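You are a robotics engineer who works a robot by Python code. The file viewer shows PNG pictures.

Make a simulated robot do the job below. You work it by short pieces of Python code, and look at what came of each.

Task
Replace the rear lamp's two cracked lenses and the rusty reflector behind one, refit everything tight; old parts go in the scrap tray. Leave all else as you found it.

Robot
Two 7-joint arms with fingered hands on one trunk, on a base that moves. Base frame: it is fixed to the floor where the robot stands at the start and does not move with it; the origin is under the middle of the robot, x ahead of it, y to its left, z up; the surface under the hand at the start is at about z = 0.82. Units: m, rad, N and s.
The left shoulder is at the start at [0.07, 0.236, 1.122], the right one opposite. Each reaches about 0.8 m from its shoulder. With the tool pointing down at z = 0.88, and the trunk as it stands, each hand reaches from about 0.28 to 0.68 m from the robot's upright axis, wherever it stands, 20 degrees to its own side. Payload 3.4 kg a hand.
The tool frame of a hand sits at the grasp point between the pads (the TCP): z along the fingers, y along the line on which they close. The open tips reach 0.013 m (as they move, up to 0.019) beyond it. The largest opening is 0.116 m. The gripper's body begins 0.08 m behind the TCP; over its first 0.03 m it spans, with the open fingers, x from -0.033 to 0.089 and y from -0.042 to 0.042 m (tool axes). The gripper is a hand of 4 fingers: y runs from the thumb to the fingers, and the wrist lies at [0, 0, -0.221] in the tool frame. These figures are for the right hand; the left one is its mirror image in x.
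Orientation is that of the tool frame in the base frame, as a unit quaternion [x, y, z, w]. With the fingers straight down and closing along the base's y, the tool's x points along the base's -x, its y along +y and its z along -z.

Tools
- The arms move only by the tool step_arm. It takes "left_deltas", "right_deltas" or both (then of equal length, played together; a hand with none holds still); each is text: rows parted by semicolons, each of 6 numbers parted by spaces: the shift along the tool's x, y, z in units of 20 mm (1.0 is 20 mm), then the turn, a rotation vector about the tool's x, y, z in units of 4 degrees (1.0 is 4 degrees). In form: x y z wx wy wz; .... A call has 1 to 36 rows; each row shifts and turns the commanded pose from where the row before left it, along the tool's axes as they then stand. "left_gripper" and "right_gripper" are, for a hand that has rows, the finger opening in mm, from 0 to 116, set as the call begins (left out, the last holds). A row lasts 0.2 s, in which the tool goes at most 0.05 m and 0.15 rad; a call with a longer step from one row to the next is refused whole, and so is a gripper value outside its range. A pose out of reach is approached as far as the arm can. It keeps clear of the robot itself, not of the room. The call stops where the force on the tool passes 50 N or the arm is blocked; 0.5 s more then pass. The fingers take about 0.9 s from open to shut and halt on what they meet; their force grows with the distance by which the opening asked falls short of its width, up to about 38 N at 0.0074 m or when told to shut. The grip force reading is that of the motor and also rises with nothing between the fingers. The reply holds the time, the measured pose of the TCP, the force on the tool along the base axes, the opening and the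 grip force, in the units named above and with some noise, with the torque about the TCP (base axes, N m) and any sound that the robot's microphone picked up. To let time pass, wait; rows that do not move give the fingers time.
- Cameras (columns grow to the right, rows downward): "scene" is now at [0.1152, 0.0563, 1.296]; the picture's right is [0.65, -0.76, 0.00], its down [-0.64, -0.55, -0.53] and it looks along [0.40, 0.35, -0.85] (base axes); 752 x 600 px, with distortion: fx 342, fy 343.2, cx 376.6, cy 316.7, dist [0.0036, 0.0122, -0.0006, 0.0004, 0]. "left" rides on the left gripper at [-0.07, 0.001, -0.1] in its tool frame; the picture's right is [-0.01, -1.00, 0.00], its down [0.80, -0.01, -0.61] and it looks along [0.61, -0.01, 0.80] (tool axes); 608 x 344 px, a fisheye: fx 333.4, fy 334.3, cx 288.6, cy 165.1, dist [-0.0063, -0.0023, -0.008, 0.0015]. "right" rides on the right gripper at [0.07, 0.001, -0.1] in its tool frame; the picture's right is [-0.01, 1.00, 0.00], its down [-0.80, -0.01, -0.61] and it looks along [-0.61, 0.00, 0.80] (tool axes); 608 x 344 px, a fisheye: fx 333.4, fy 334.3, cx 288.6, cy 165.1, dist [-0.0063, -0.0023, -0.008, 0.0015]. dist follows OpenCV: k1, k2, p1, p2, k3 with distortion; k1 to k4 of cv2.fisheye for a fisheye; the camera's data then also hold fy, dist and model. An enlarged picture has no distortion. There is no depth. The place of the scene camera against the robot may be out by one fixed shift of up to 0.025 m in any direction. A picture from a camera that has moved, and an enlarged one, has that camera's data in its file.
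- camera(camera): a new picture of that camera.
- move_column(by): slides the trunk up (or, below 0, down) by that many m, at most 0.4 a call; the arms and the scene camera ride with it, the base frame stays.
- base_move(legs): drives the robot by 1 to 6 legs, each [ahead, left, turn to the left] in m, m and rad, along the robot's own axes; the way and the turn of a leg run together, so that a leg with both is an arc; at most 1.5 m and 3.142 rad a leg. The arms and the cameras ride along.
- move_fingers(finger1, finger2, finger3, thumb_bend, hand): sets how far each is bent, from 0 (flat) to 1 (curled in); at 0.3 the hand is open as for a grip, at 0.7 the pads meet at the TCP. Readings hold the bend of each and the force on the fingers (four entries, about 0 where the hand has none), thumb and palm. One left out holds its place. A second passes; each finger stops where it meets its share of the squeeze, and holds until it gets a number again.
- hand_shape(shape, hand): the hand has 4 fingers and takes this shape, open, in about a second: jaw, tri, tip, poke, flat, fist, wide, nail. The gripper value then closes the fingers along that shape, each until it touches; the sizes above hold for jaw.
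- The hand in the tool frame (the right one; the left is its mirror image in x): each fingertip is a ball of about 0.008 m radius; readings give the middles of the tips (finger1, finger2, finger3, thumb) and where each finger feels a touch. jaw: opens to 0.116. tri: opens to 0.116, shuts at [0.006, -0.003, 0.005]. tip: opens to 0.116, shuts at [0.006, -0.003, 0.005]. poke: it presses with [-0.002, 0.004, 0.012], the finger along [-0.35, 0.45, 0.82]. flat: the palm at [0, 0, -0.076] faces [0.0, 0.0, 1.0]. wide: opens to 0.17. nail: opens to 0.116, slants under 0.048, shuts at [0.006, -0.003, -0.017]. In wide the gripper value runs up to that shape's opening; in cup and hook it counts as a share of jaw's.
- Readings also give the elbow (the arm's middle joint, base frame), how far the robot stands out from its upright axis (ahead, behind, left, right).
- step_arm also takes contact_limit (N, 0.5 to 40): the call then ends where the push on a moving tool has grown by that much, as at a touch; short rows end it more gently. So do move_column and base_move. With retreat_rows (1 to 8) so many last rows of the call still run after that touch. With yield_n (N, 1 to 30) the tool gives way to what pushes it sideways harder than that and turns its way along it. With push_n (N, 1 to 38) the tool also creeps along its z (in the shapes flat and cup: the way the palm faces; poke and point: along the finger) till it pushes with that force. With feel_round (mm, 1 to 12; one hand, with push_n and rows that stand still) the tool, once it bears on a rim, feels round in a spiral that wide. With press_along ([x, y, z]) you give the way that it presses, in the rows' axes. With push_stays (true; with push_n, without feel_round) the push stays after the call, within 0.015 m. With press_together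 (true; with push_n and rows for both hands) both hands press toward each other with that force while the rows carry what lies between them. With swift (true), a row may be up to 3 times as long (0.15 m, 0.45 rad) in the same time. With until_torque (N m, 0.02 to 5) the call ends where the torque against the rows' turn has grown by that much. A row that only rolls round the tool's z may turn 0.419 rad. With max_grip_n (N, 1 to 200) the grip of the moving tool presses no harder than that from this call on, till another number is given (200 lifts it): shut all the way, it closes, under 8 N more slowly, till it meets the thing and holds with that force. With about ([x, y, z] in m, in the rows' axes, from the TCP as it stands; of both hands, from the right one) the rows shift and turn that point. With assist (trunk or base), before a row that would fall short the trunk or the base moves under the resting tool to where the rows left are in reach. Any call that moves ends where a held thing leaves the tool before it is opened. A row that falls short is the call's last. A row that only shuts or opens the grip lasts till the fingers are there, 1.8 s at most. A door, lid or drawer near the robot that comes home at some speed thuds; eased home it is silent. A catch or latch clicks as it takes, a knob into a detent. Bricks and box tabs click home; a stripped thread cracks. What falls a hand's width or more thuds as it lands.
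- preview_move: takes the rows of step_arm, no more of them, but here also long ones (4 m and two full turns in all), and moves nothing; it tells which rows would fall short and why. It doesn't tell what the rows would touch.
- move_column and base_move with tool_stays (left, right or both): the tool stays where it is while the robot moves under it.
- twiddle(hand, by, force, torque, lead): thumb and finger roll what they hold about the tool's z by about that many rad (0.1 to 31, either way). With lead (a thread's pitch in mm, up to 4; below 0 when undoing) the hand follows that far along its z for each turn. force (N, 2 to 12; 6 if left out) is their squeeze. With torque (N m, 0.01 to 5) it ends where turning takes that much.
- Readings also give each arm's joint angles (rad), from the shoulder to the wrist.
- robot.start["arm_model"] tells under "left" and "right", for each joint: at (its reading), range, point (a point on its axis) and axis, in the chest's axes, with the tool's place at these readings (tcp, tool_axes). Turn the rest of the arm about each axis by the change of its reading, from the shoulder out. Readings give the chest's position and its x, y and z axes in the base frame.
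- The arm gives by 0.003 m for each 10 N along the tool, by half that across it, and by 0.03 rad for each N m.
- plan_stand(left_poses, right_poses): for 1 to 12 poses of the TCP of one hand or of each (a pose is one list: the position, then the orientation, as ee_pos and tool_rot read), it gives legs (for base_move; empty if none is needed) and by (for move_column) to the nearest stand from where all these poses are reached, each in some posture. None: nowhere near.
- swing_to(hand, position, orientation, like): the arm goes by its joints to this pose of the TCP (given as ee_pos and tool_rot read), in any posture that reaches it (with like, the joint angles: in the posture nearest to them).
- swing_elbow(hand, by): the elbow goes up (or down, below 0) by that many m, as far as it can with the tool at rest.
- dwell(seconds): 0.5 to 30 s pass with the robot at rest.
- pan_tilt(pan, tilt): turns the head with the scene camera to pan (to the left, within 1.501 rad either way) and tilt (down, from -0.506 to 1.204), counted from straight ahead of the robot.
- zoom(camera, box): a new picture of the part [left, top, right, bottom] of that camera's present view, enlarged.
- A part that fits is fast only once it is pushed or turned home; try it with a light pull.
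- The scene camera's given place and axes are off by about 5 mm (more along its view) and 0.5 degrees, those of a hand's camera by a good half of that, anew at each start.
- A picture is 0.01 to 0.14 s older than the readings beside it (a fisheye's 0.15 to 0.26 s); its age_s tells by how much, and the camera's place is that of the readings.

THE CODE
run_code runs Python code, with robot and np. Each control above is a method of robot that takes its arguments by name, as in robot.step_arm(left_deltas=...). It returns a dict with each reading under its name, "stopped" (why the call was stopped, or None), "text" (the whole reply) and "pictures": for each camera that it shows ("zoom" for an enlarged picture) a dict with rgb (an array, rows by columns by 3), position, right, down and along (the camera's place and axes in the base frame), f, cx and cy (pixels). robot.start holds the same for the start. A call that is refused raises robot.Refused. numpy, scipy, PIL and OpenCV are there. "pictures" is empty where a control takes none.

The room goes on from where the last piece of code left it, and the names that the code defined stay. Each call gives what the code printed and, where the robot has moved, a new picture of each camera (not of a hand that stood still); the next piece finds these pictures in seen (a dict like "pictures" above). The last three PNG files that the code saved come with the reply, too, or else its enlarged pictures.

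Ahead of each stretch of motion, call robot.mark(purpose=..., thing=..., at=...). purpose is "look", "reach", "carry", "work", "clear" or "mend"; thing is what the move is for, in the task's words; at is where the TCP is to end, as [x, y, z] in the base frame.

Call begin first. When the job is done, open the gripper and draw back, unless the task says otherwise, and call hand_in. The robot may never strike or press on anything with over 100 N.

Request:
begin()

```text
The code runs in /workdir/runs/start0.
t: 0.0
left_ee_pos: [0.3357, 0.4427, 1.0312]
left_tool_rot: [0.0, 1.0, 0.001, -0.001]
left_contact_force: [0.4, 0.5, 0.0]
left_moment: [0.01, -0.02, 0.02]
left_width: 0.1156
left_gripper_force: 0.1
left_shape: jaw
left_bend: [0.3, 0.3, 0.3, 0.3]
left_finger forces: [0.0, 0.0, 0.0, 0.1, 0.0, 0.1]
left_fingertips: [[-0.0183, 0.0662, 0.0047], [0.0195, 0.066, 0.0038], [0.0194, -0.0663, 0.005], [-0.0191, -0.0663, 0.0052]]
left_joint angles: [-1.065, 1.457, 1.527, 2.005, 1.723, -2.011, 1.927]
left_elbow: [0.0659, 0.511, 1.1188]
right_ee_pos: [0.4712, 0.0474, 1.0465]
right_tool_rot: [0.0, 1.0, 0.0, 0.001]
right_contact_force: [0.2, -0.8, -0.1]
right_moment: [0.0, -0.05, -0.02]
right_width: 0.1157
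right_gripper_force: 0.2
right_shape: jaw
right_bend: [0.3, 0.3, 0.3, 0.3]
right_finger forces: [0.0, 0.0, 0.0, 0.0, 0.0, 0.0]
right_fingertips: [[0.0188, 0.066, 0.0055], [-0.0194, 0.0655, 0.0047], [-0.0185, -0.0664, 0.005], [0.019, -0.0668, 0.0049]]
right_joint angles: [1.6, -0.038, -1.107, 1.182, 1.412, -2.011, -0.38]
right_elbow: [0.3443, -0.1967, 1.1452]
trunk travel left (down, up): [-0.628, 0.312]
robot x, y, heading: [0.0016, 0.0006, 0.004]
stands out: [0.518, 0.263, 0.57, 0.296]
chest position: [0.0012, 0.0016, 1.1223]
chest axes: [[1.0, 0.0, -0.0011], [0.0, 1.0, -0.0009], [0.0011, 0.0009, 1.0]]
head pan, tilt: [0.714, 1.009]
at 0 s; pictures: scene, right, left
```

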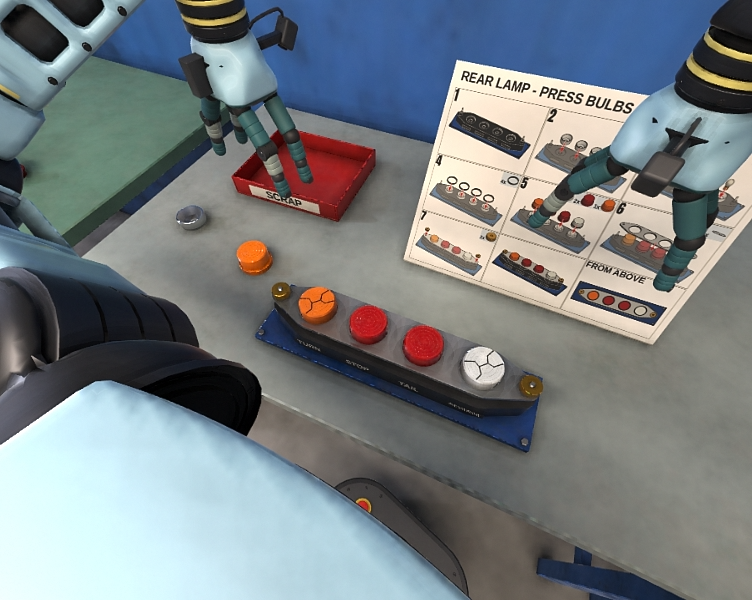

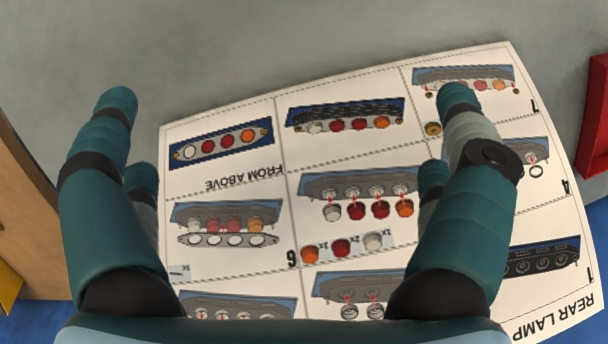

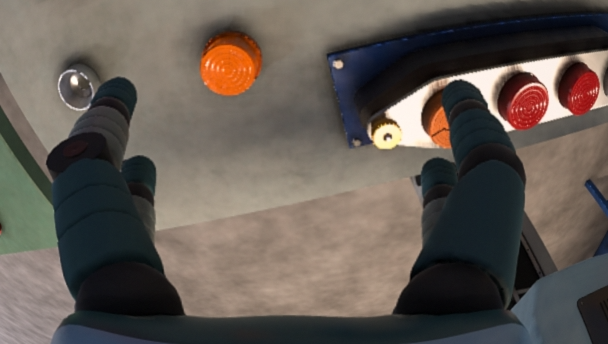

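```python
import numpy as np, cv2
from PIL import Image
print(robot.start.keys())
print({k:(v if k!='rgb' else v.shape) for k,v in robot.start['pictures']['scene'].items()})
r=robot.zoom(camera='scene',box=[400,50,752,350])
print(r['text'])
r=robot.zoom(camera='scene',box=[240,250,560,470])
r=robot.zoom(camera='scene',box=[150,110,400,300])
```

```text
dict_keys(['stopped', 'text', 't', 'left_ee_pos', 'left_tool_rot', 'left_contact_force', 'left_moment', 'left_width', 'left_gripper_force', 'left_shape', 'left_bend', 'left_finger forces', 'left_fingertips', 'left_joint angles', 'left_elbow', 'right_ee_pos', 'right_tool_rot', 'right_contact_force', 'right_moment', 'right_width', 'right_gripper_force', 'right_shape', 'right_bend', 'right_finger forces', 'right_fingertips', 'right_joint angles', 'right_elbow', 'trunk travel left (down, up)', 'robot x, y, heading', 'stands out', 'chest position', 'chest axes', 'head pan, tilt', 'pictures', 'arm_model'])
{'position': array([0.1152, 0.0563, 1.296 ]), 'right': array([ 0.6543, -0.7562,  0.    ]), 'down': array([-0.6408, -0.5544, -0.531 ]), 'along': array([ 0.4015,  0.3475, -0.8474]), 'f': 342.0, 'cx': 376.6, 'cy': 316.7, 'fy': 343.2, 'dist': array([ 0.0036,  0.0122, -0.0006,  0.0004,  0.    ]), 'model': 'radial', 'age_s': 0.035, 'rgb': (600, 752, 3)}
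2.02 times; it has an f, cx and cy of its own
at 0 s; pictures: 002_zoom.png, 003_zoom.png, 004_zoom.png
```

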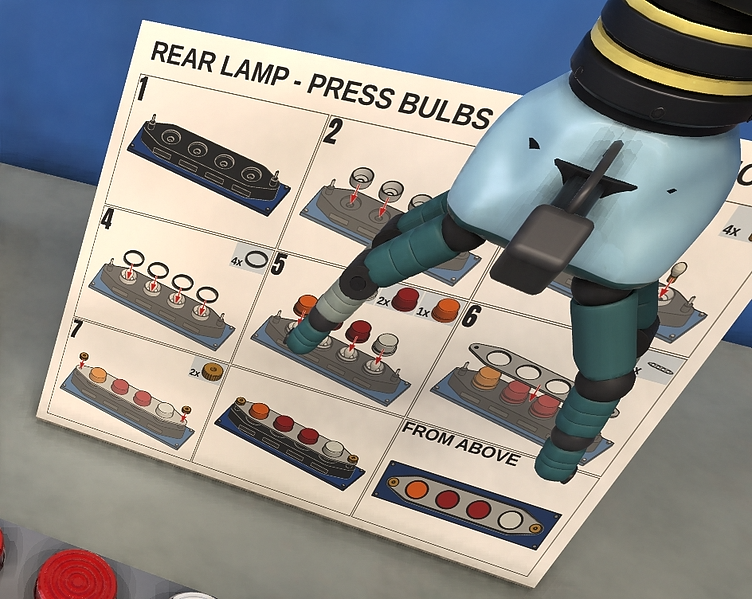

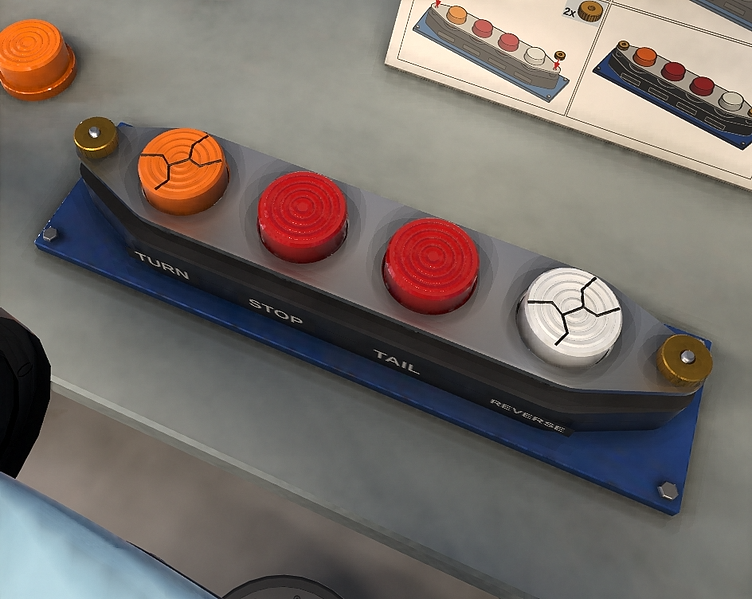

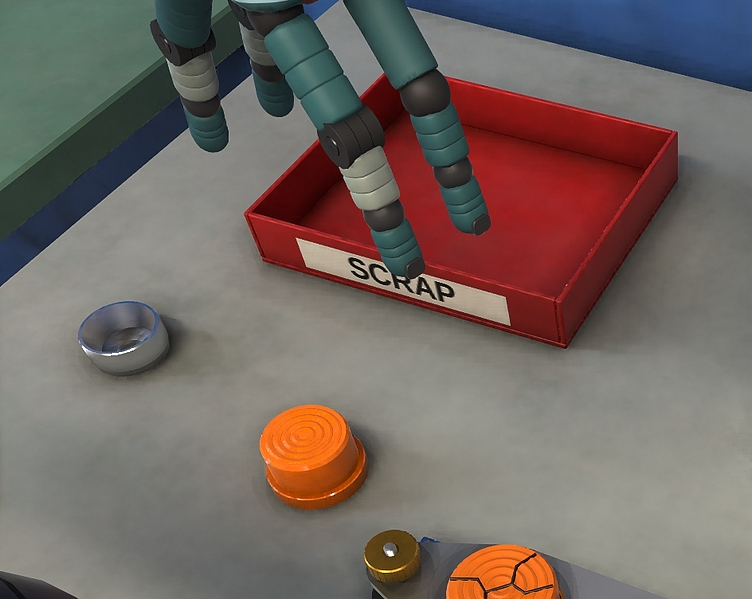

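```python
r=robot.zoom(camera='right',box=[150,30,608,344])
r=robot.zoom(camera='right',box=[150,160,450,344])
r=robot.zoom(camera='left',box=[30,0,480,200])
import os
print(os.listdir('.'))
print(robot.start['arm_model'])
```

```text
['now.json', '.link', '.new', '.mark', '.shown', 'printed.txt', 'pics']
{'left': {'at': [-1.06378, 1.457, 1.52664, 2.00591, 1.72212, -2.00992, 1.92649], 'range': [[-1.15192, 2.96706], [-0.40143, 2.56563], [-2.56563, 2.56563], [0.03491, 2.51327], [-2.86234, 2.86234], [-2.00713, 2.00713], [-3.00197, 3.00197]], 'point': [[0.0687, 0.1682, -0.0008], [0.0687, 0.2351, -0.0008], [0.0606, 0.3166, -0.0052], [0.0671, 0.51, -0.0029], [0.1576, 0.5065, 0.0424], [0.3325, 0.4412, 0.1303], [0.3326, 0.4413, 0.0753]], 'axis': [[0.0, -1.0, -0.0009], [0.4865, 0.0008, -0.8737], [0.0992, -0.9936, 0.0543], [0.4477, -0.0042, -0.8942], [-0.8477, 0.3164, -0.4259], [-0.3489, -0.9371, -0.0017], [-0.0013, -0.0014, 1.0]], 'slides': [False, False, False, False, False, False, False], 'tcp': [0.3328, 0.4415, -0.0911], 'tool_axes': [[-1.0, 0.0007, -0.0013], [0.0007, 1.0, 0.0014], [0.0013, 0.0014, -1.0]]}, 'right': {'at': [1.60029, -0.0377, -1.10584, 1.18159, 1.41215, -2.0101, -0.38066], 'range': [[-1.15192, 2.96706], [-0.40143, 2.56563], [-2.56563, 2.56563], [0.03491, 2.51327], [-2.86234, 2.86234], [-2.00713, 2.00713], [-3.00197, 3.00197]], 'point': [[0.0687, -0.1702, -0.0011], [0.0687, -0.2371, -0.0012], [0.1507, -0.234, 0.0013], [0.3405, -0.2012, 0.02], [0.4001, -0.1283, 0.0573], [0.4693, 0.0451, 0.1452], [0.4694, 0.0451, 0.0902]], 'axis': [[0.0, -1.0, -0.0009], [0.0306, 0.0009, -0.9995], [0.9988, 0.0377, 0.0306], [-0.0104, -0.4488, 0.8936], [0.3351, 0.8404, 0.426], [0.9286, -0.371, 0.0012], [0.0014, 0.0003, -1.0]], 'slides': [False, False, False, False, False, False, False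], 'tcp': [0.4696, 0.0452, -0.0762], 'tool_axes': [[-1.0, -0.0006, -0.0014], [-0.0006, 1.0, 0.0003], [0.0014, 0.0003, -1.0]]}}
at 0 s; pictures: 005_zoom.png, 006_zoom.png, 007_zoom.png
```

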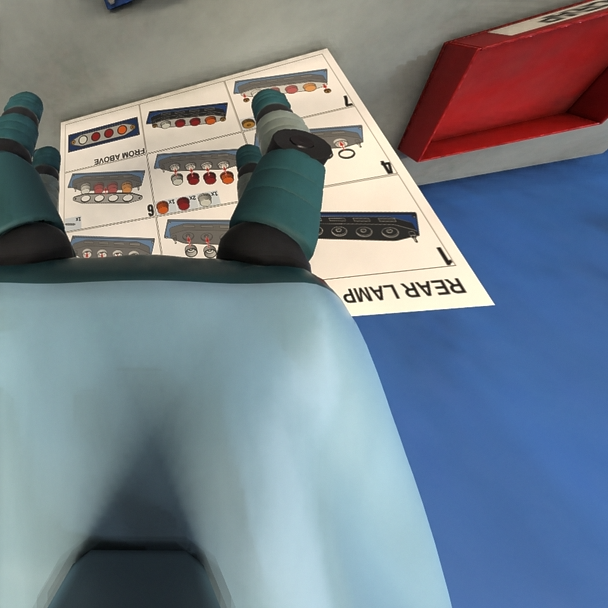

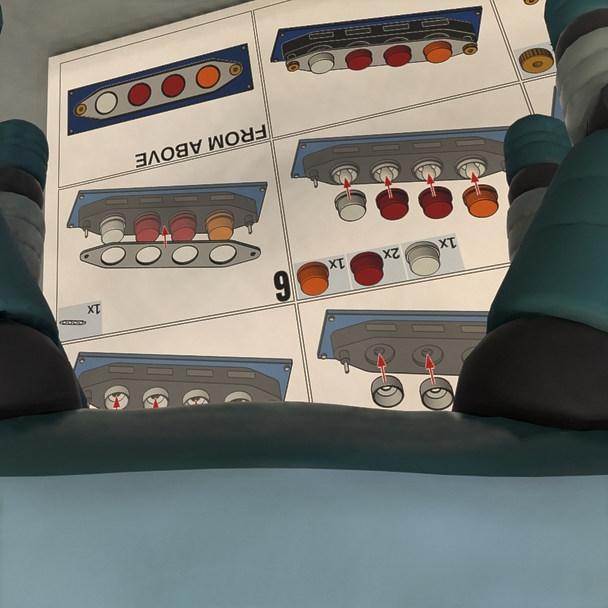

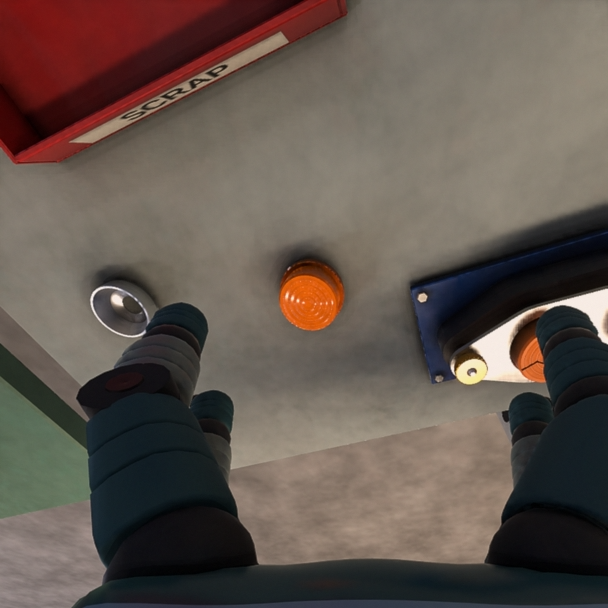

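```python
robot.mark(purpose='look',thing='spare white lens on the bench',at=[0.4712,0.0474,1.0465])
r=robot.pan_tilt(pan=-0.25,tilt=1.0)
print(r['text'])
```

```text
t: 1.6
left_ee_pos: [0.3354, 0.4423, 1.0315]
left_tool_rot: [0.0, 1.0, 0.0, -0.001]
left_contact_force: [0.7, -0.4, 0.3]
left_moment: [-0.01, 0.02, -0.02]
left_width: 0.1156
left_gripper_force: 0.1
left_shape: jaw
left_bend: [0.3, 0.3, 0.3, 0.3]
left_finger forces: [0.1, 0.0, 0.1, 0.0, 0.0, 0.1]
left_fingertips: [[-0.0183, 0.0662, 0.0047], [0.0195, 0.066, 0.0038], [0.0194, -0.0663, 0.005], [-0.0191, -0.0663, 0.0052]]
left_joint angles: [-1.063, 1.457, 1.527, 2.005, 1.724, -2.012, 1.929]
left_elbow: [0.0659, 0.511, 1.1188]
right_ee_pos: [0.4714, 0.0474, 1.0463]
right_tool_rot: [0.0, 1.0, 0.0, 0.0]
right_contact_force: [-0.2, 0.6, 0.0]
right_moment: [0.03, 0.01, -0.01]
right_width: 0.1157
right_gripper_force: 0.1
right_shape: jaw
right_bend: [0.3, 0.3, 0.3, 0.3]
right_finger forces: [0.0, 0.1, 0.0, 0.0, 0.0, 0.0]
right_fingertips: [[0.0188, 0.066, 0.0055], [-0.0194, 0.0655, 0.0047], [-0.0185, -0.0664, 0.005], [0.019, -0.0668, 0.0049]]
right_joint angles: [1.6, -0.038, -1.107, 1.178, 1.412, -2.011, -0.382]
right_elbow: [0.3427, -0.1988, 1.1419]
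trunk travel left (down, up): [-0.628, 0.312]
robot x, y, heading: [0.0016, 0.0006, 0.004]
stands out: [0.519, 0.263, 0.57, 0.296]
chest position: [0.0012, 0.0016, 1.1223]
chest axes: [[1.0, 0.0, -0.0011], [0.0, 1.0, -0.0009], [0.0011, 0.0009, 1.0]]
head pan, tilt: [-0.248, 1.0]
at 2 s; pictures: scene
```

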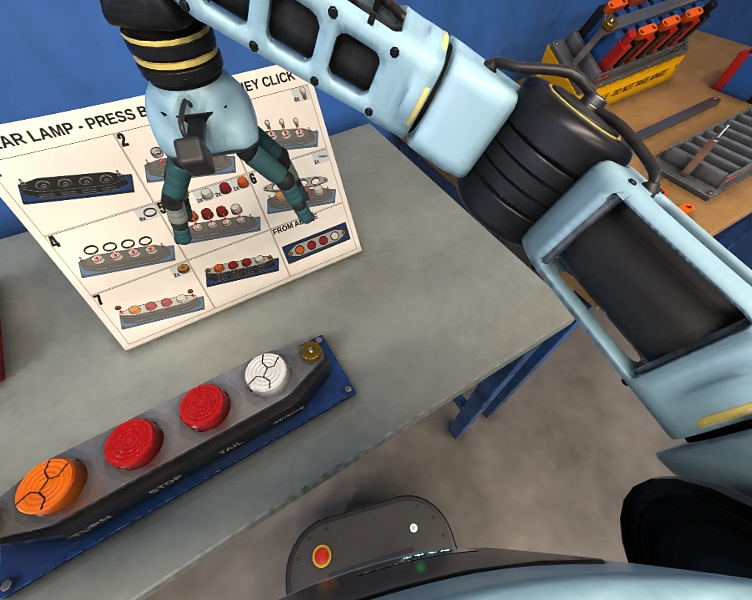

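```python
import pickle
views={}
views['s0']=robot.start['pictures']['scene']; views['l0']=robot.start['pictures']['left']; views['r0']=robot.start['pictures']['right']
views['s1']=seen['scene']
views['s1_zoom_sheet']=robot.zoom(camera='scene',box=[140,40,370,260])['pictures']['zoom']
views['s1_zoom_lampR']=robot.zoom(camera='scene',box=[170,310,370,450])['pictures']['zoom']
views['s1_zoom_lampL']=robot.zoom(camera='scene',box=[0,400,200,600])['pictures']['zoom']
r=robot.pan_tilt(pan=1.15,tilt=0.9)
```

```text
at 4 s; pictures: scene, 010_zoom.png, 011_zoom.png, 012_zoom.png
```

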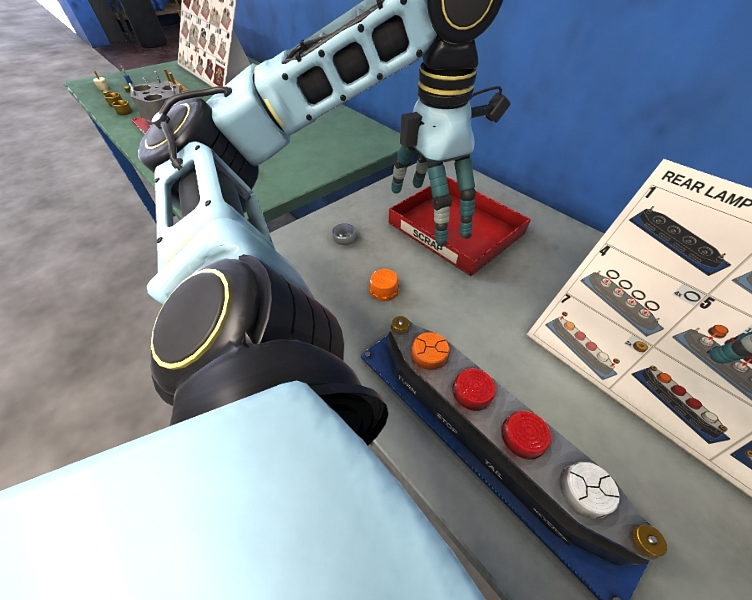

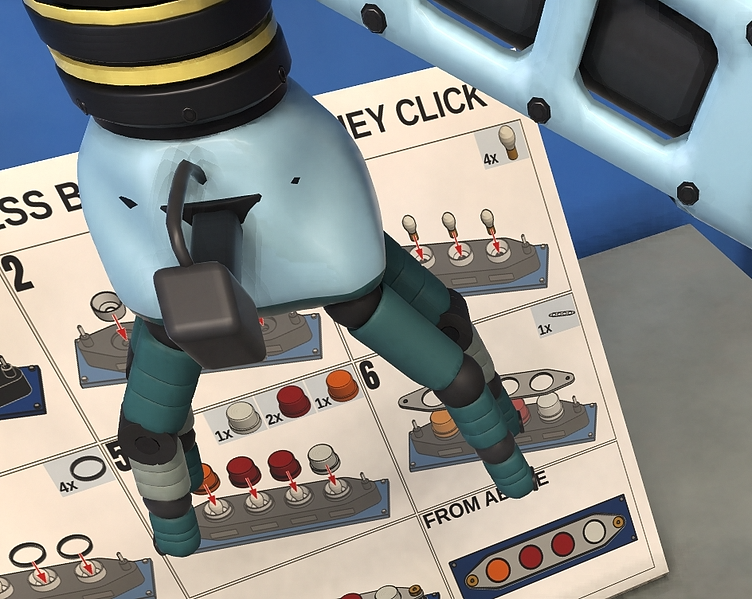

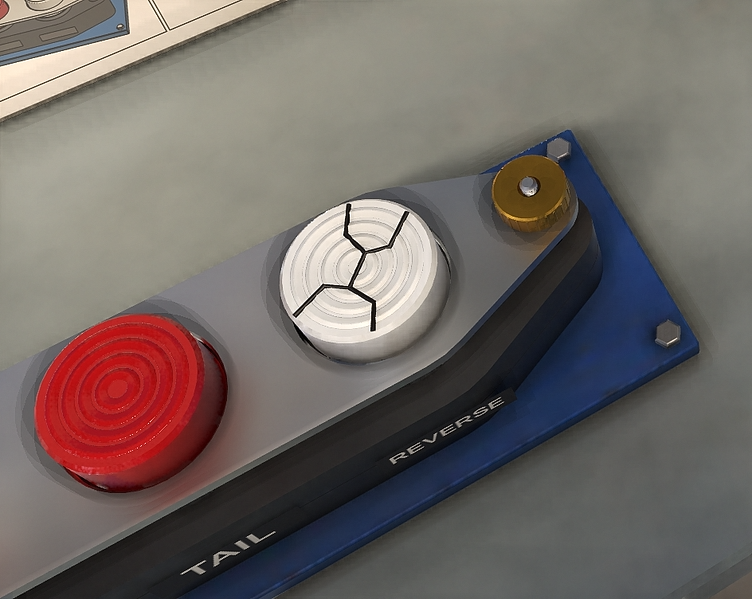

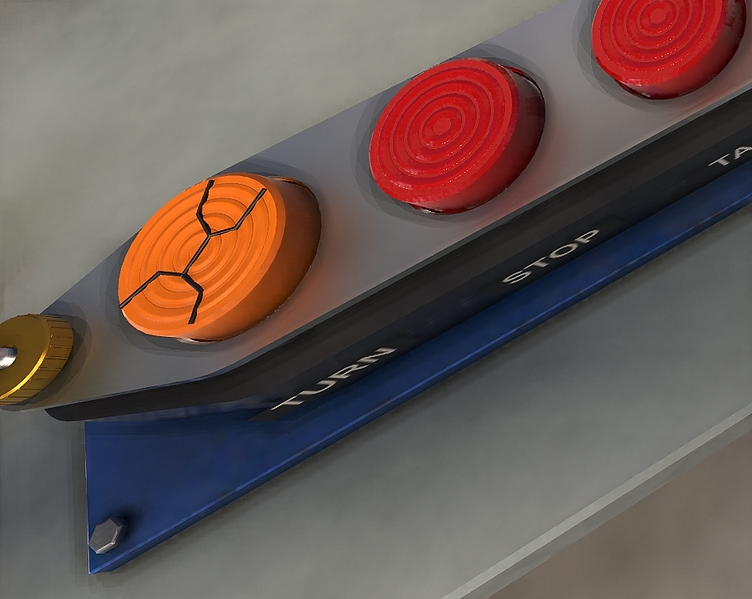

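```python
views['s2']=seen['scene']
from scipy.spatial.transform import Rotation as Rot
def ray(v,u,w):
    f=v['f']; fy=v.get('fy',f)
    K=np.array([[f,0,v['cx']],[0,fy,v['cy']],[0,0,1.]])
    p=np.array([[[u,w]]],float)
    m=v.get('model')
    if m=='radial': x,y=cv2.undistortPoints(p,K,np.array(v['dist'],float))[0,0]
    elif m is not None and 'fish' in m: x,y=cv2.fisheye.undistortPoints(p,K,np.array(v['dist'],float))[0,0]
    else: x,y=(u-v['cx'])/f,(w-v['cy'])/fy
    d=np.array(v['right'])*x+np.array(v['down'])*y+np.array(v['along'])
    return np.array(v['position'],float),d/np.linalg.norm(d)
def onz(v,u,w,z):
    o,d=ray(v,u,w); return o+d*(z-o[2])/d[2]
def proj(v,P):
    P=np.atleast_2d(np.array(P,float))-np.array(v['position'])
    Rm=np.array([v['right'],v['down'],v['along']])
    c=P@Rm.T
    f=v['f']; fy=v.get('fy',f); m=v.get('model')
    x=c[:,0]/c[:,2]; y=c[:,1]/c[:,2]
    if m=='radial':
        k1,k2,p1,p2,k3=v['dist']; r2=x*x+y*y; s=1+k1*r2+k2*r2**2+k3*r2**3
        x,y=x*s+2*p1*x*y+p2*(r2+2*x*x), y*s+p1*(r2+2*y*y)+2*p2*x*y
    elif m is not None and 'fish' in m:
        k=v['dist']; rr=np.hypot(c[:,0],c[:,1])+1e-12; th=np.arctan2(rr,c[:,2])
        td=th*(1+k[0]*th**2+k[1]*th**4+k[2]*th**6+k[3]*th**8)
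        x,y=c[:,0]/rr*td,c[:,1]/rr*td
    return np.stack([x*f+v['cx'],y*fy+v['cy']],1)
def tri(obs):
    A=np.zeros((3,3));b=np.zeros(3);rs=[]
    for v,u,w in obs:
        o,d=ray(v,u,w); M=np.eye(3)-np.outer(d,d); A+=M;b+=M@o;rs.append((o,M))
    p=np.linalg.solve(A,b)
    return p,[round(float(np.linalg.norm(M@(p-o))),4) for o,M in rs]
def ortho(v,z,x0,x1,y0,y1,s=0.001):
    xs=np.arange(x1,x0,-s); ys=np.arange(y1,y0,-s)
    X,Y=np.meshgrid(xs,ys,indexing='ij')
    P=np.stack([X.ravel(),Y.ravel(),np.full(X.size,z)],1)
    uv=proj(v,P).astype(np.float32)
    uv[((P-v['position'])@np.array(v['along']))<0.02]=-10
    return cv2.remap(np.ascontiguousarray(v['rgb']),uv[:,0].reshape(X.shape),uv[:,1].reshape(X.shape),cv2.INTER_CUBIC)
np.set_printoptions(precision=4,suppress=True)
print(views['l0'].get('model'))
ims=[ortho(views[k],0.82,0.0,0.85,-0.5,0.9,0.002) for k in ['s0','s1','s2','l0']]
Image.fromarray(np.vstack([np.hstack(ims[:2]),np.hstack(ims[2:])])).save('o.png')
print('nutL',tri([(views['s0'],281,290),(views['l0'],387,135),(views['s2'],400,323)]))
print('amber',tri([(views['s0'],252,251),(views['l0'],229,70),(views['s2'],384,278)]))
print('refl',tri([(views['s0'],190,214),(views['l0'],78,88),(views['s2'],344,231)]))
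```

```text
fisheye
nutL (array([0.2517, 0.3585, 0.8904]), [0.0016, 0.0036, 0.0022])
amber (array([0.2908, 0.5004, 0.8403]), [0.0014, 0.0031, 0.0017])
refl (array([0.2771, 0.6846, 0.8251]), [0.0021, 0.0027, 0.0005])
at 4 s; pictures: o.png
```

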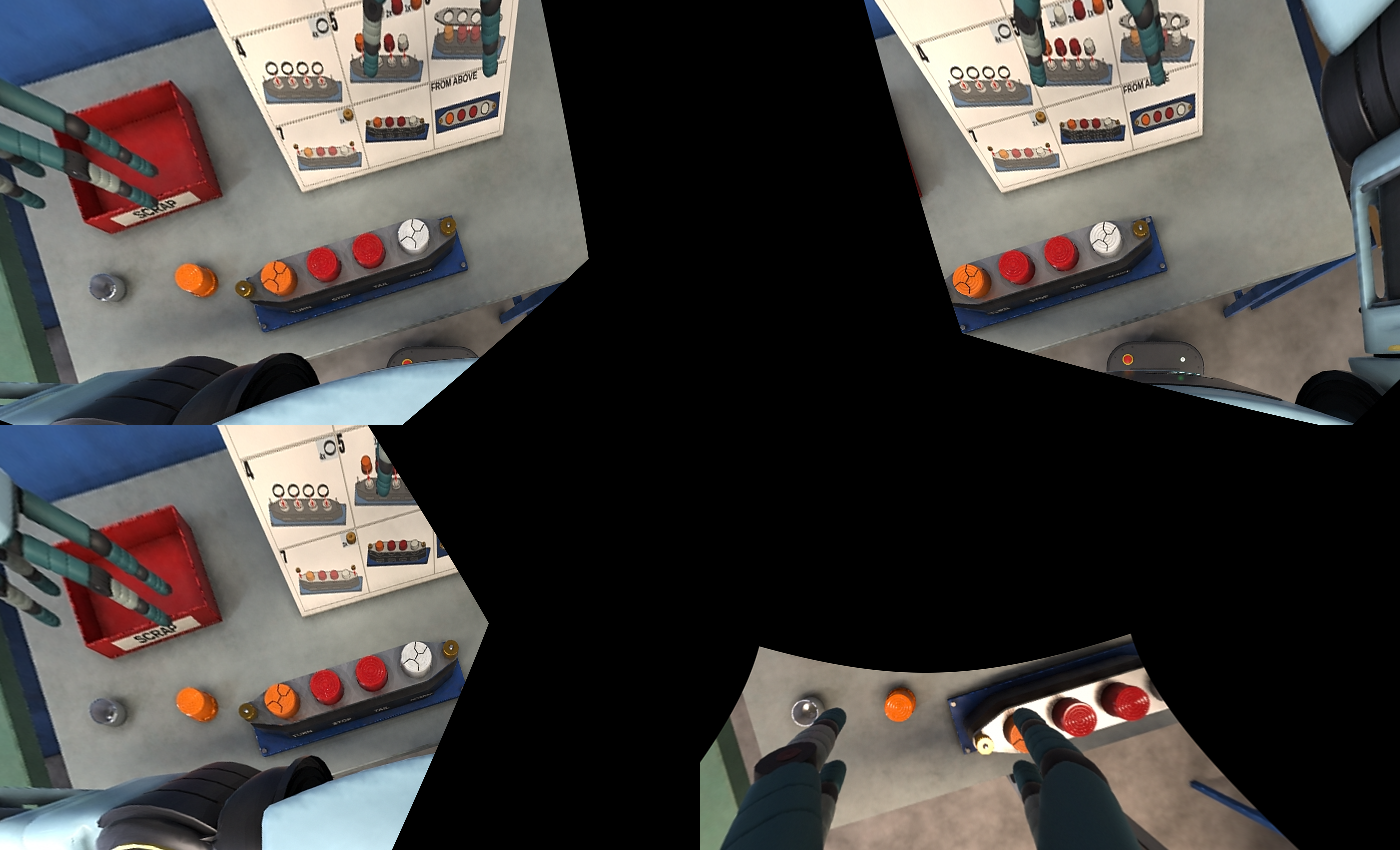

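```python
views['s2_z1']=robot.zoom(camera='scene',box=[250,150,480,330])['pictures']['zoom']
views['l0_z1']=robot.zoom(camera='left',box=[0,60,260,300])['pictures']['zoom']
views['r0_z1']=robot.zoom(camera='right',box=[0,0,260,300])['pictures']['zoom']
```

```text
at 4 s; pictures: 015_zoom.png, 016_zoom.png, 017_zoom.png
```

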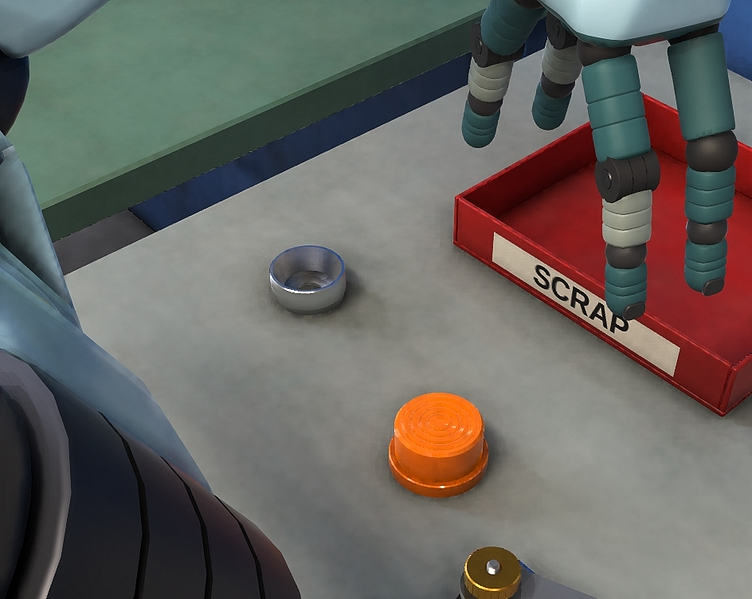

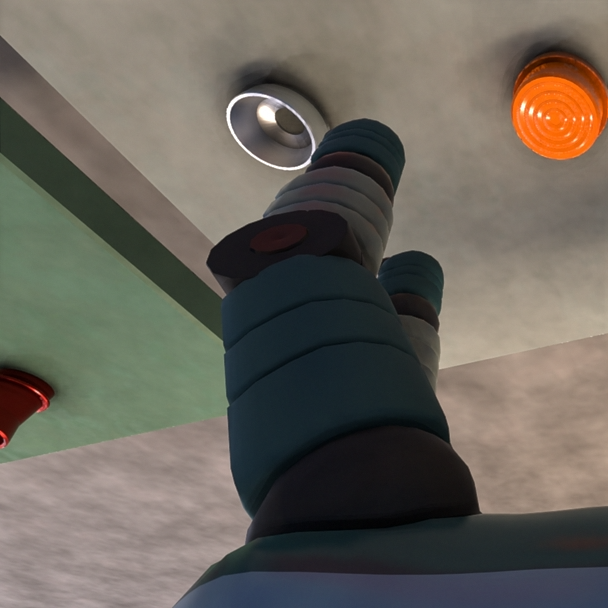

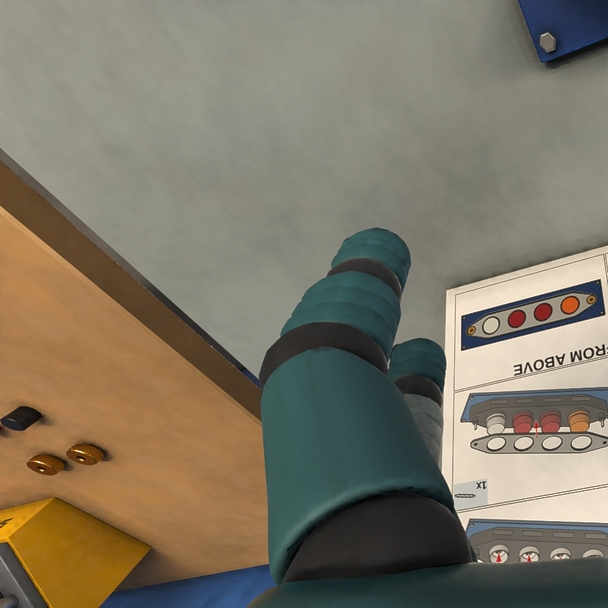

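```python
views['s2_z2']=robot.zoom(camera='scene',box=[50,40,330,260])['pictures']['zoom']
views['l0_z2']=robot.zoom(camera='left',box=[0,150,100,300])['pictures']['zoom']
print(onz(views['l0_z1'],25,400,0.83), onz(views['s0'],22,168,0.83))
print(tri([(views['l0_z1'],25,400),(views['s0'],22,168)]))
Image.fromarray(views['s0']['rgb'][100:300,0:200]).resize((800,800),Image.BICUBIC).save('a.png')
```

```text
[0.0054 1.0451 0.83  ] [0.1216 1.0665 0.83  ]
(array([0.1205, 0.8723, 0.918 ]), [0.0015, 0.0015])
at 4 s; pictures: a.png
```

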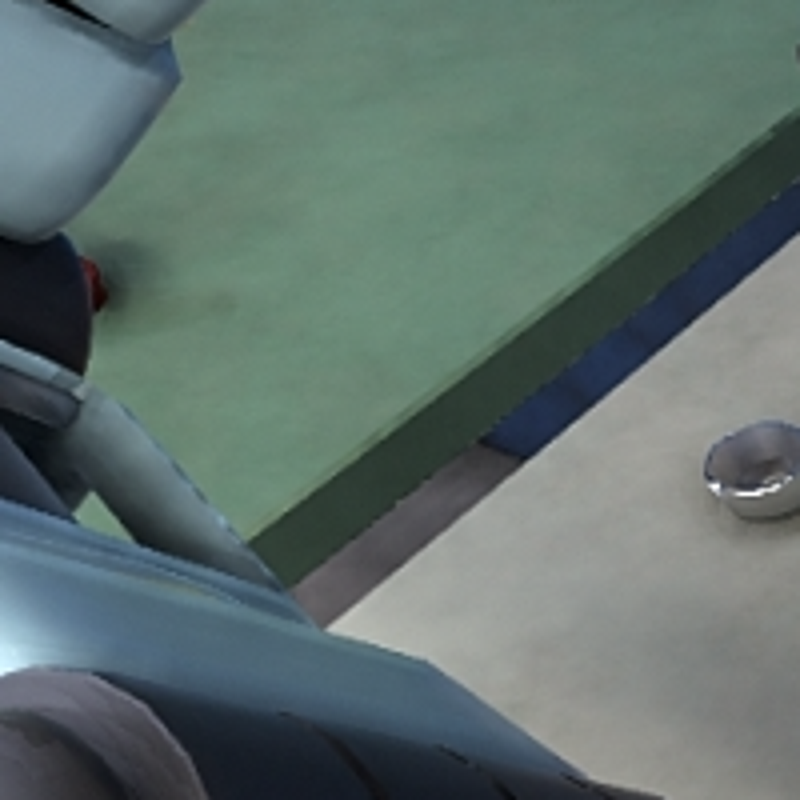

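```python
Image.fromarray(views['s2_z2']['rgb']).save('a.png')
Image.fromarray(views['l0_z2']['rgb']).save('b.png')
```

```text
at 4 s; pictures: a.png, b.png
```

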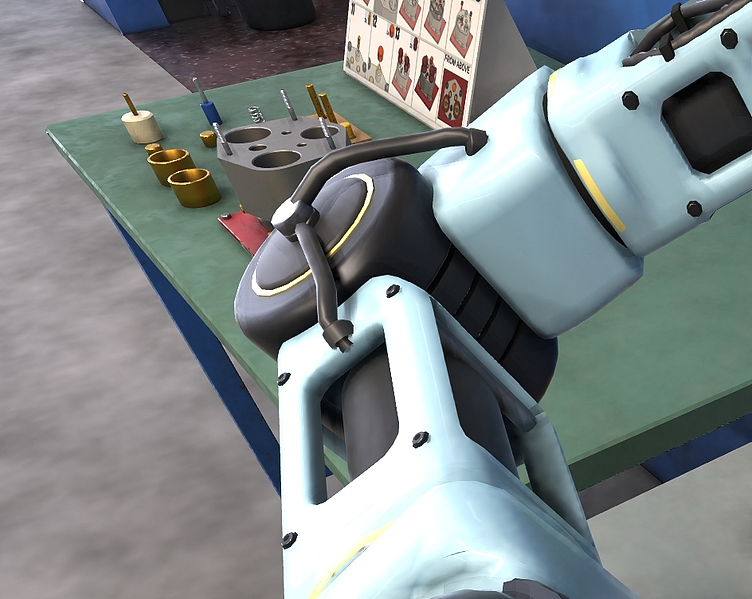

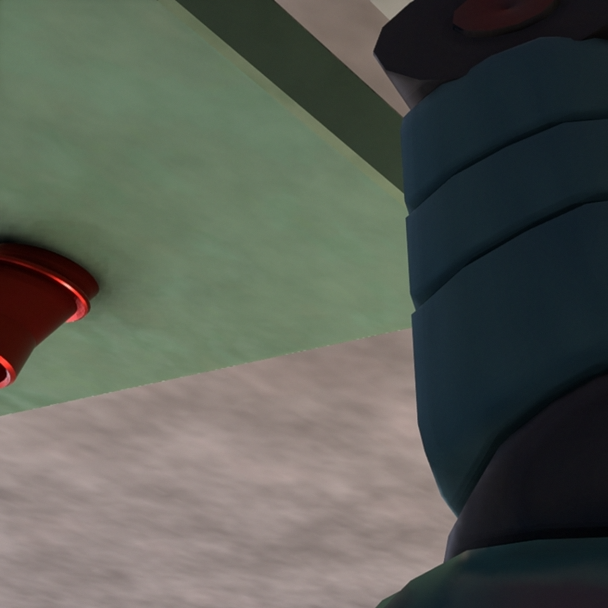

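```python
robot.mark(purpose='look',thing='rear lamp',at=[0.3357,0.4427,1.0312])
r=robot.pan_tilt(pan=0.72,tilt=1.08)
views['s3']=r['pictures']['scene'] if 'scene' in r['pictures'] else robot.camera(camera='scene')['pictures']['scene']
print({k:v for k,v in views['s3'].items() if k!='rgb'})
def zoomat(cam,P,half,v=None):
    if v is None: v=robot.camera(camera=cam)['pictures'][cam]
    u,w=proj(v,P)[0]; H,W=v['rgb'].shape[:2]
    hw=half; hh=half*(H/W if cam=='scene' else 1)
    u=min(max(u,hw),W-hw); w=min(max(w,hh),H-hh)
    return robot.zoom(camera=cam,box=[int(u-hw),int(w-hh),int(u+hw),int(w+hh)])['pictures']['zoom']
views['s3_nL']=zoomat('scene',[0.262,0.33,0.88],62,views['s3'])
views['s3_mid']=zoomat('scene',[0.30,0.19,0.88],62,views['s3'])
views['s3_nR']=zoomat('scene',[0.345,0.04,0.88],62,views['s3'])
```

```text
{'position': array([0.1098, 0.0527, 1.2902]), 'right': array([ 0.6614, -0.75  , -0.0001]), 'down': array([-0.6623, -0.584 , -0.4693]), 'along': array([ 0.352 ,  0.3105, -0.883 ]), 'f': 342.0, 'cx': 376.6, 'cy': 316.7, 'fy': 343.2, 'dist': array([ 0.0036,  0.0122, -0.0006,  0.0004,  0.    ]), 'model': 'radial', 'age_s': 0.04}
at 5 s; pictures: scene, 022_zoom.png, 023_zoom.png, 024_zoom.png
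```

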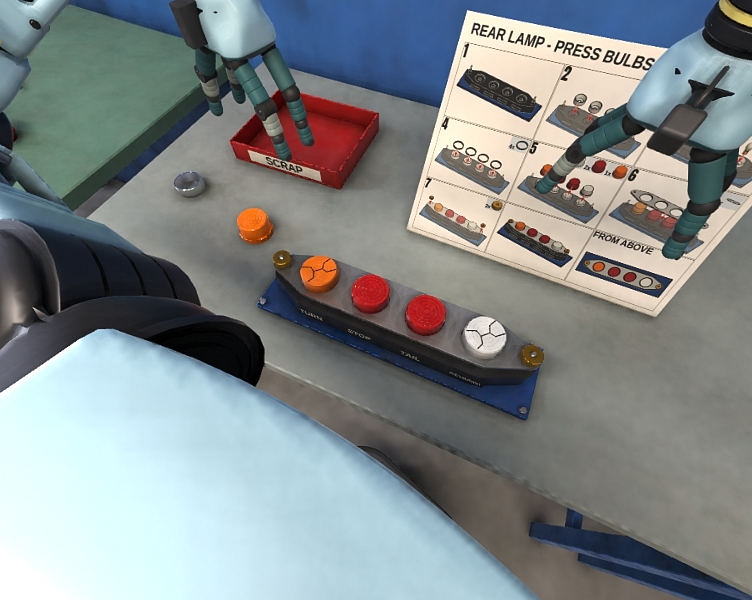

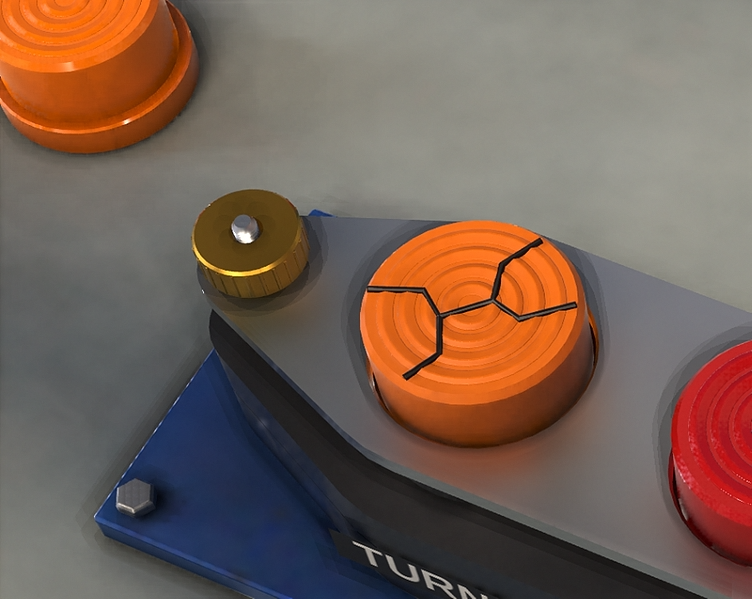

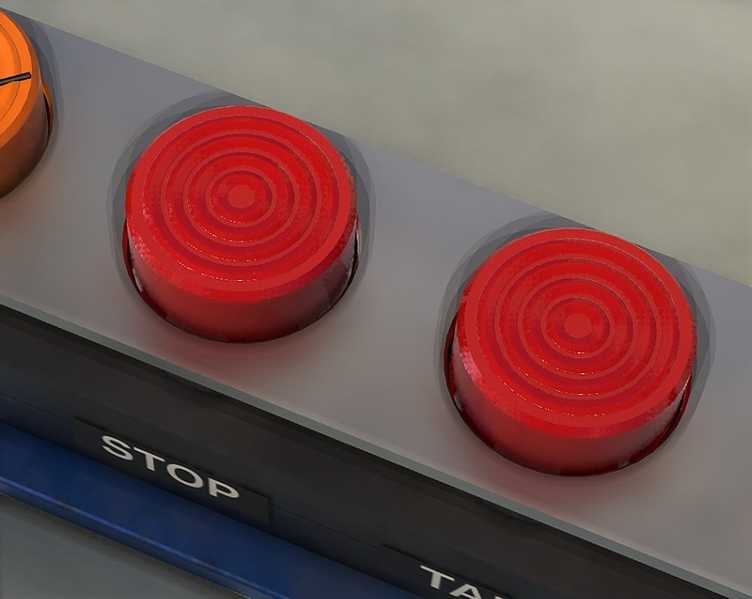

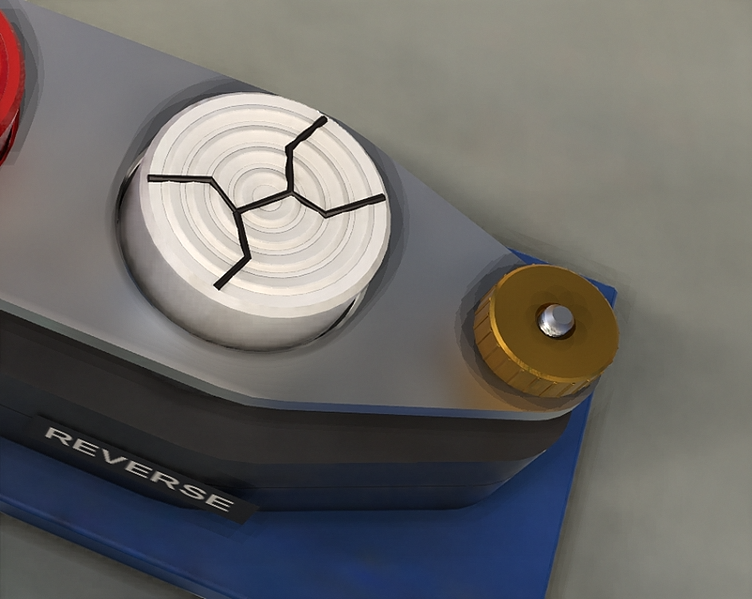

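```python
views['l0_nL']=robot.zoom(camera='left',box=[330,60,450,180])['pictures']['zoom']
views['l0_red']=robot.zoom(camera='left',box=[488,30,608,150])['pictures']['zoom']
views['l0_amb']=robot.zoom(camera='left',box=[190,25,270,105])['pictures']['zoom']
print({k:v for k,v in views['l0_red'].items() if k!='rgb'})
```

```text
{'position': array([0.4047, 0.4435, 1.1306]), 'right': array([ 0.008 , -1.    ,  0.0014]), 'down': array([-0.7927, -0.0055,  0.6095]), 'along': array([-0.6095, -0.0059, -0.7927]), 'f': 634.2, 'cx': -434.2, 'cy': 540.1, 'age_s': 0.177}
at 5 s; pictures: 026_zoom.png, 027_zoom.png, 028_zoom.png
```

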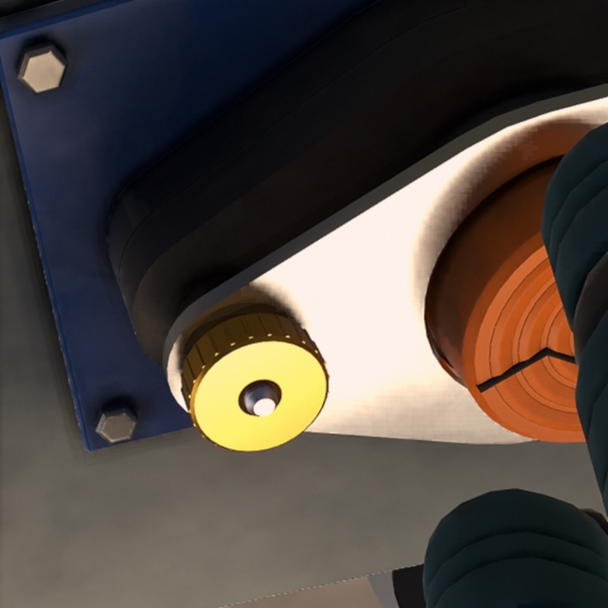

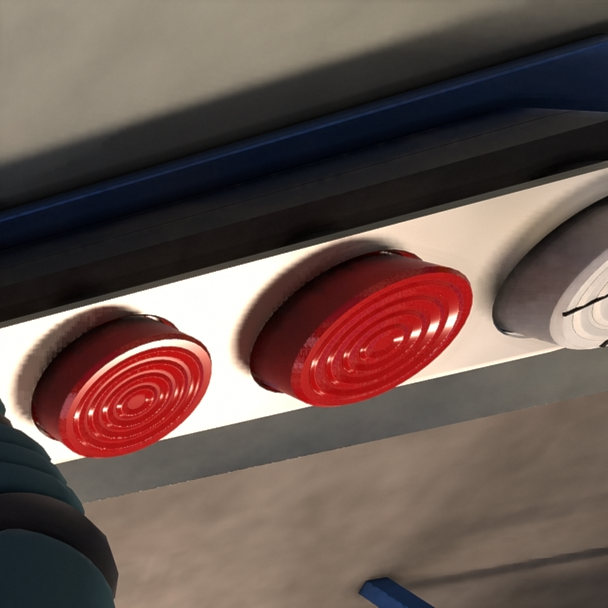

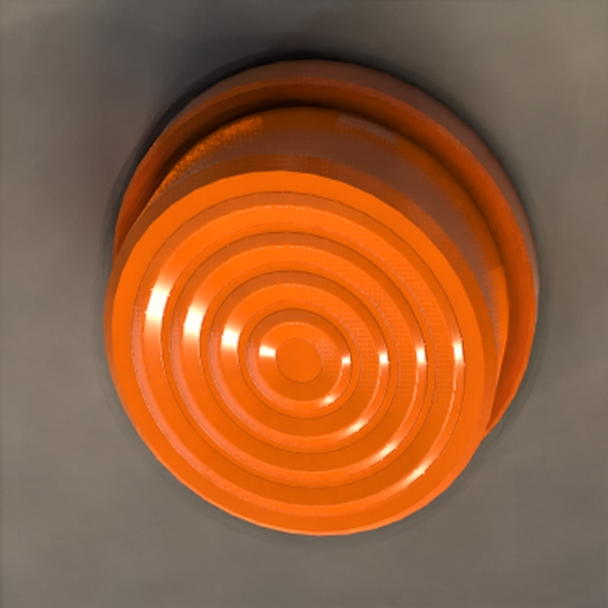

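```python
S=r  # last full reading
def pose(S,h): return np.array(S[h+'_ee_pos'],float),Rot.from_quat(S[h+'_tool_rot'])
def tips(S,h):
    p,R=pose(S,h); return p+R.apply(np.array(S[h+'_fingertips'],float))
def draw_balls(v,Ps,rad=0.008,col=(0,255,0),im=None):
    im=np.ascontiguousarray(v['rgb'].copy()) if im is None else im
    for P in Ps:
        d=P-v['position']; d/=np.linalg.norm(d); a=np.cross(d,[0.3,0.2,1]); a/=np.linalg.norm(a); b=np.cross(d,a)
        t=np.linspace(0,2*np.pi,40)
        uv=proj(v,P+rad*(np.outer(np.cos(t),a)+np.outer(np.sin(t),b)))
        cv2.polylines(im,[np.round(uv*8).astype(np.int32)],True,col,1,cv2.LINE_AA,3)
    return im
vl=zoomat('scene',tips(S,'left').mean(0),70,views['s3']); vr=zoomat('scene',tips(S,'right').mean(0),90,views['s3'])
views['s3_tl']=vl; views['s3_tr']=vr
Image.fromarray(draw_balls(vl,tips(S,'left'))).save('a.png')
Image.fromarray(draw_balls(vr,tips(S,'right'))).save('b.png')
print(proj(vl,tips(S,'left')),proj(vr,tips(S,'right')))
print('studL',tri([(views['s3_nL'],244,223),(views['l0_nL'],264,407)]))
print('red1',tri([(views['s3_mid'],241,196),(views['l0_red'],136,402)]))
print('red2',tri([(views['s3_mid'],578,325),(views['l0_red'],381,343)]))
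print('boltNL',tri([(views['s3_nL'],134,495),(views['l0_nL'],115,426)]))
print('crack end',tri([(views['s3_nL'],368,289),(views['l0_nL'],478,389)]))
```

```text
[[261.8567 159.6885]
 [135.9612 222.9253]
 [503.4575 462.4146]
 [631.2193 381.052 ]] [[ 93.1049 216.9947]
 [167.8301 138.4179]
 [694.785  394.9114]
 [639.7041 491.2943]]
studL (array([0.2517, 0.3575, 0.8964]), [0.0025, 0.0025])
red1 (array([0.2946, 0.2212, 0.9004]), [0.004, 0.004])
red2 (array([0.3188, 0.1451, 0.9008]), [0.0045, 0.0045])
boltNL (array([0.1995, 0.3676, 0.8246]), [0.0024, 0.0024])
crack end (array([0.2575, 0.3191, 0.8993]), [0.003, 0.003])
at 5 s; pictures: a.png, b.png
```

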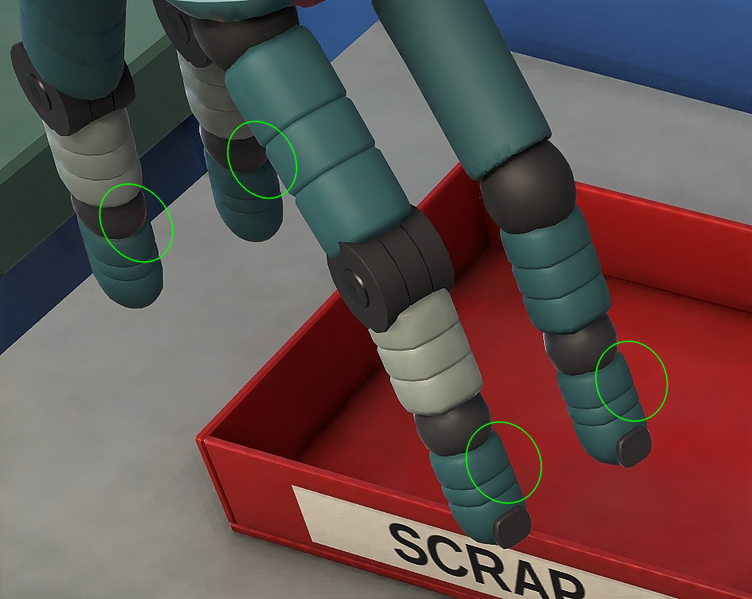

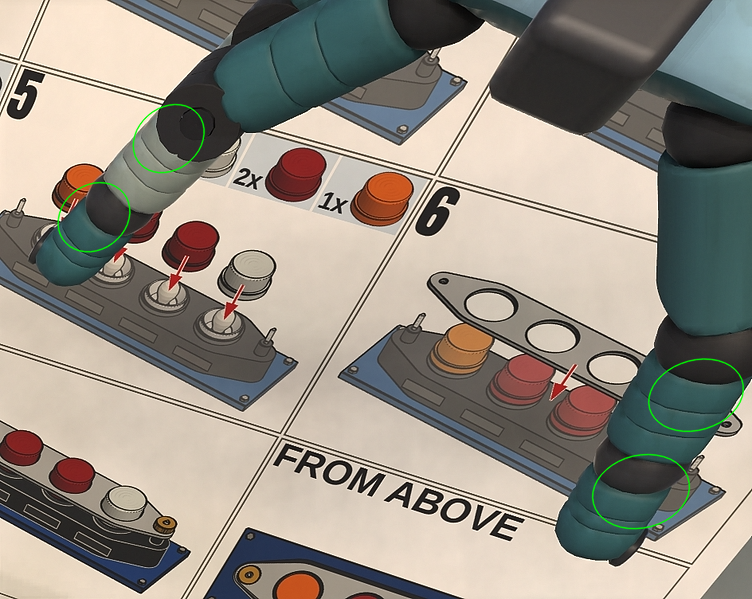

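```python
views['l0_t1']=robot.zoom(camera='left',box=[60,60,220,220])['pictures']['zoom']
views['l0_t2']=robot.zoom(camera='left',box=[370,60,530,220])['pictures']['zoom']
views['r0_t1']=robot.zoom(camera='right',box=[60,60,220,220])['pictures']['zoom']
views['r0_t2']=robot.zoom(camera='right',box=[370,60,530,220])['pictures']['zoom']
S0=S
a=np.hstack([draw_balls(views[k],tips(S,'left')) for k in ['l0_t1','l0_t2']]); Image.fromarray(a).save('a.png')
a=np.hstack([draw_balls(views[k],tips(S,'right')) for k in ['r0_t1','r0_t2']]); Image.fromarray(a).save('b.png')
for k in ['l0_t1','l0_t2']: print(proj(views[k],tips(S,'left')))
for k in ['r0_t1','r0_t2']: print(proj(views[k],tips(S,'right')))
```

```text
[[ 262.0573  203.3729]
 [ 350.3433  445.4245]
 [1256.2715  444.2534]
 [1351.5169  202.8143]]
[[-737.2376  210.6682]
 [-653.1001  441.3456]
 [ 210.2579  440.2296]
 [ 301.0276  210.1358]]
[[1345.4421  197.8295]
 [1254.8221  442.1645]
 [ 353.3688  441.1259]
 [ 257.7567  206.4922]]
[[ 295.2383  205.3853]
 [ 208.8765  438.2389]
 [-650.2168  437.249 ]
 [-741.336   213.6409]]
at 5 s; pictures: a.png, b.png
```

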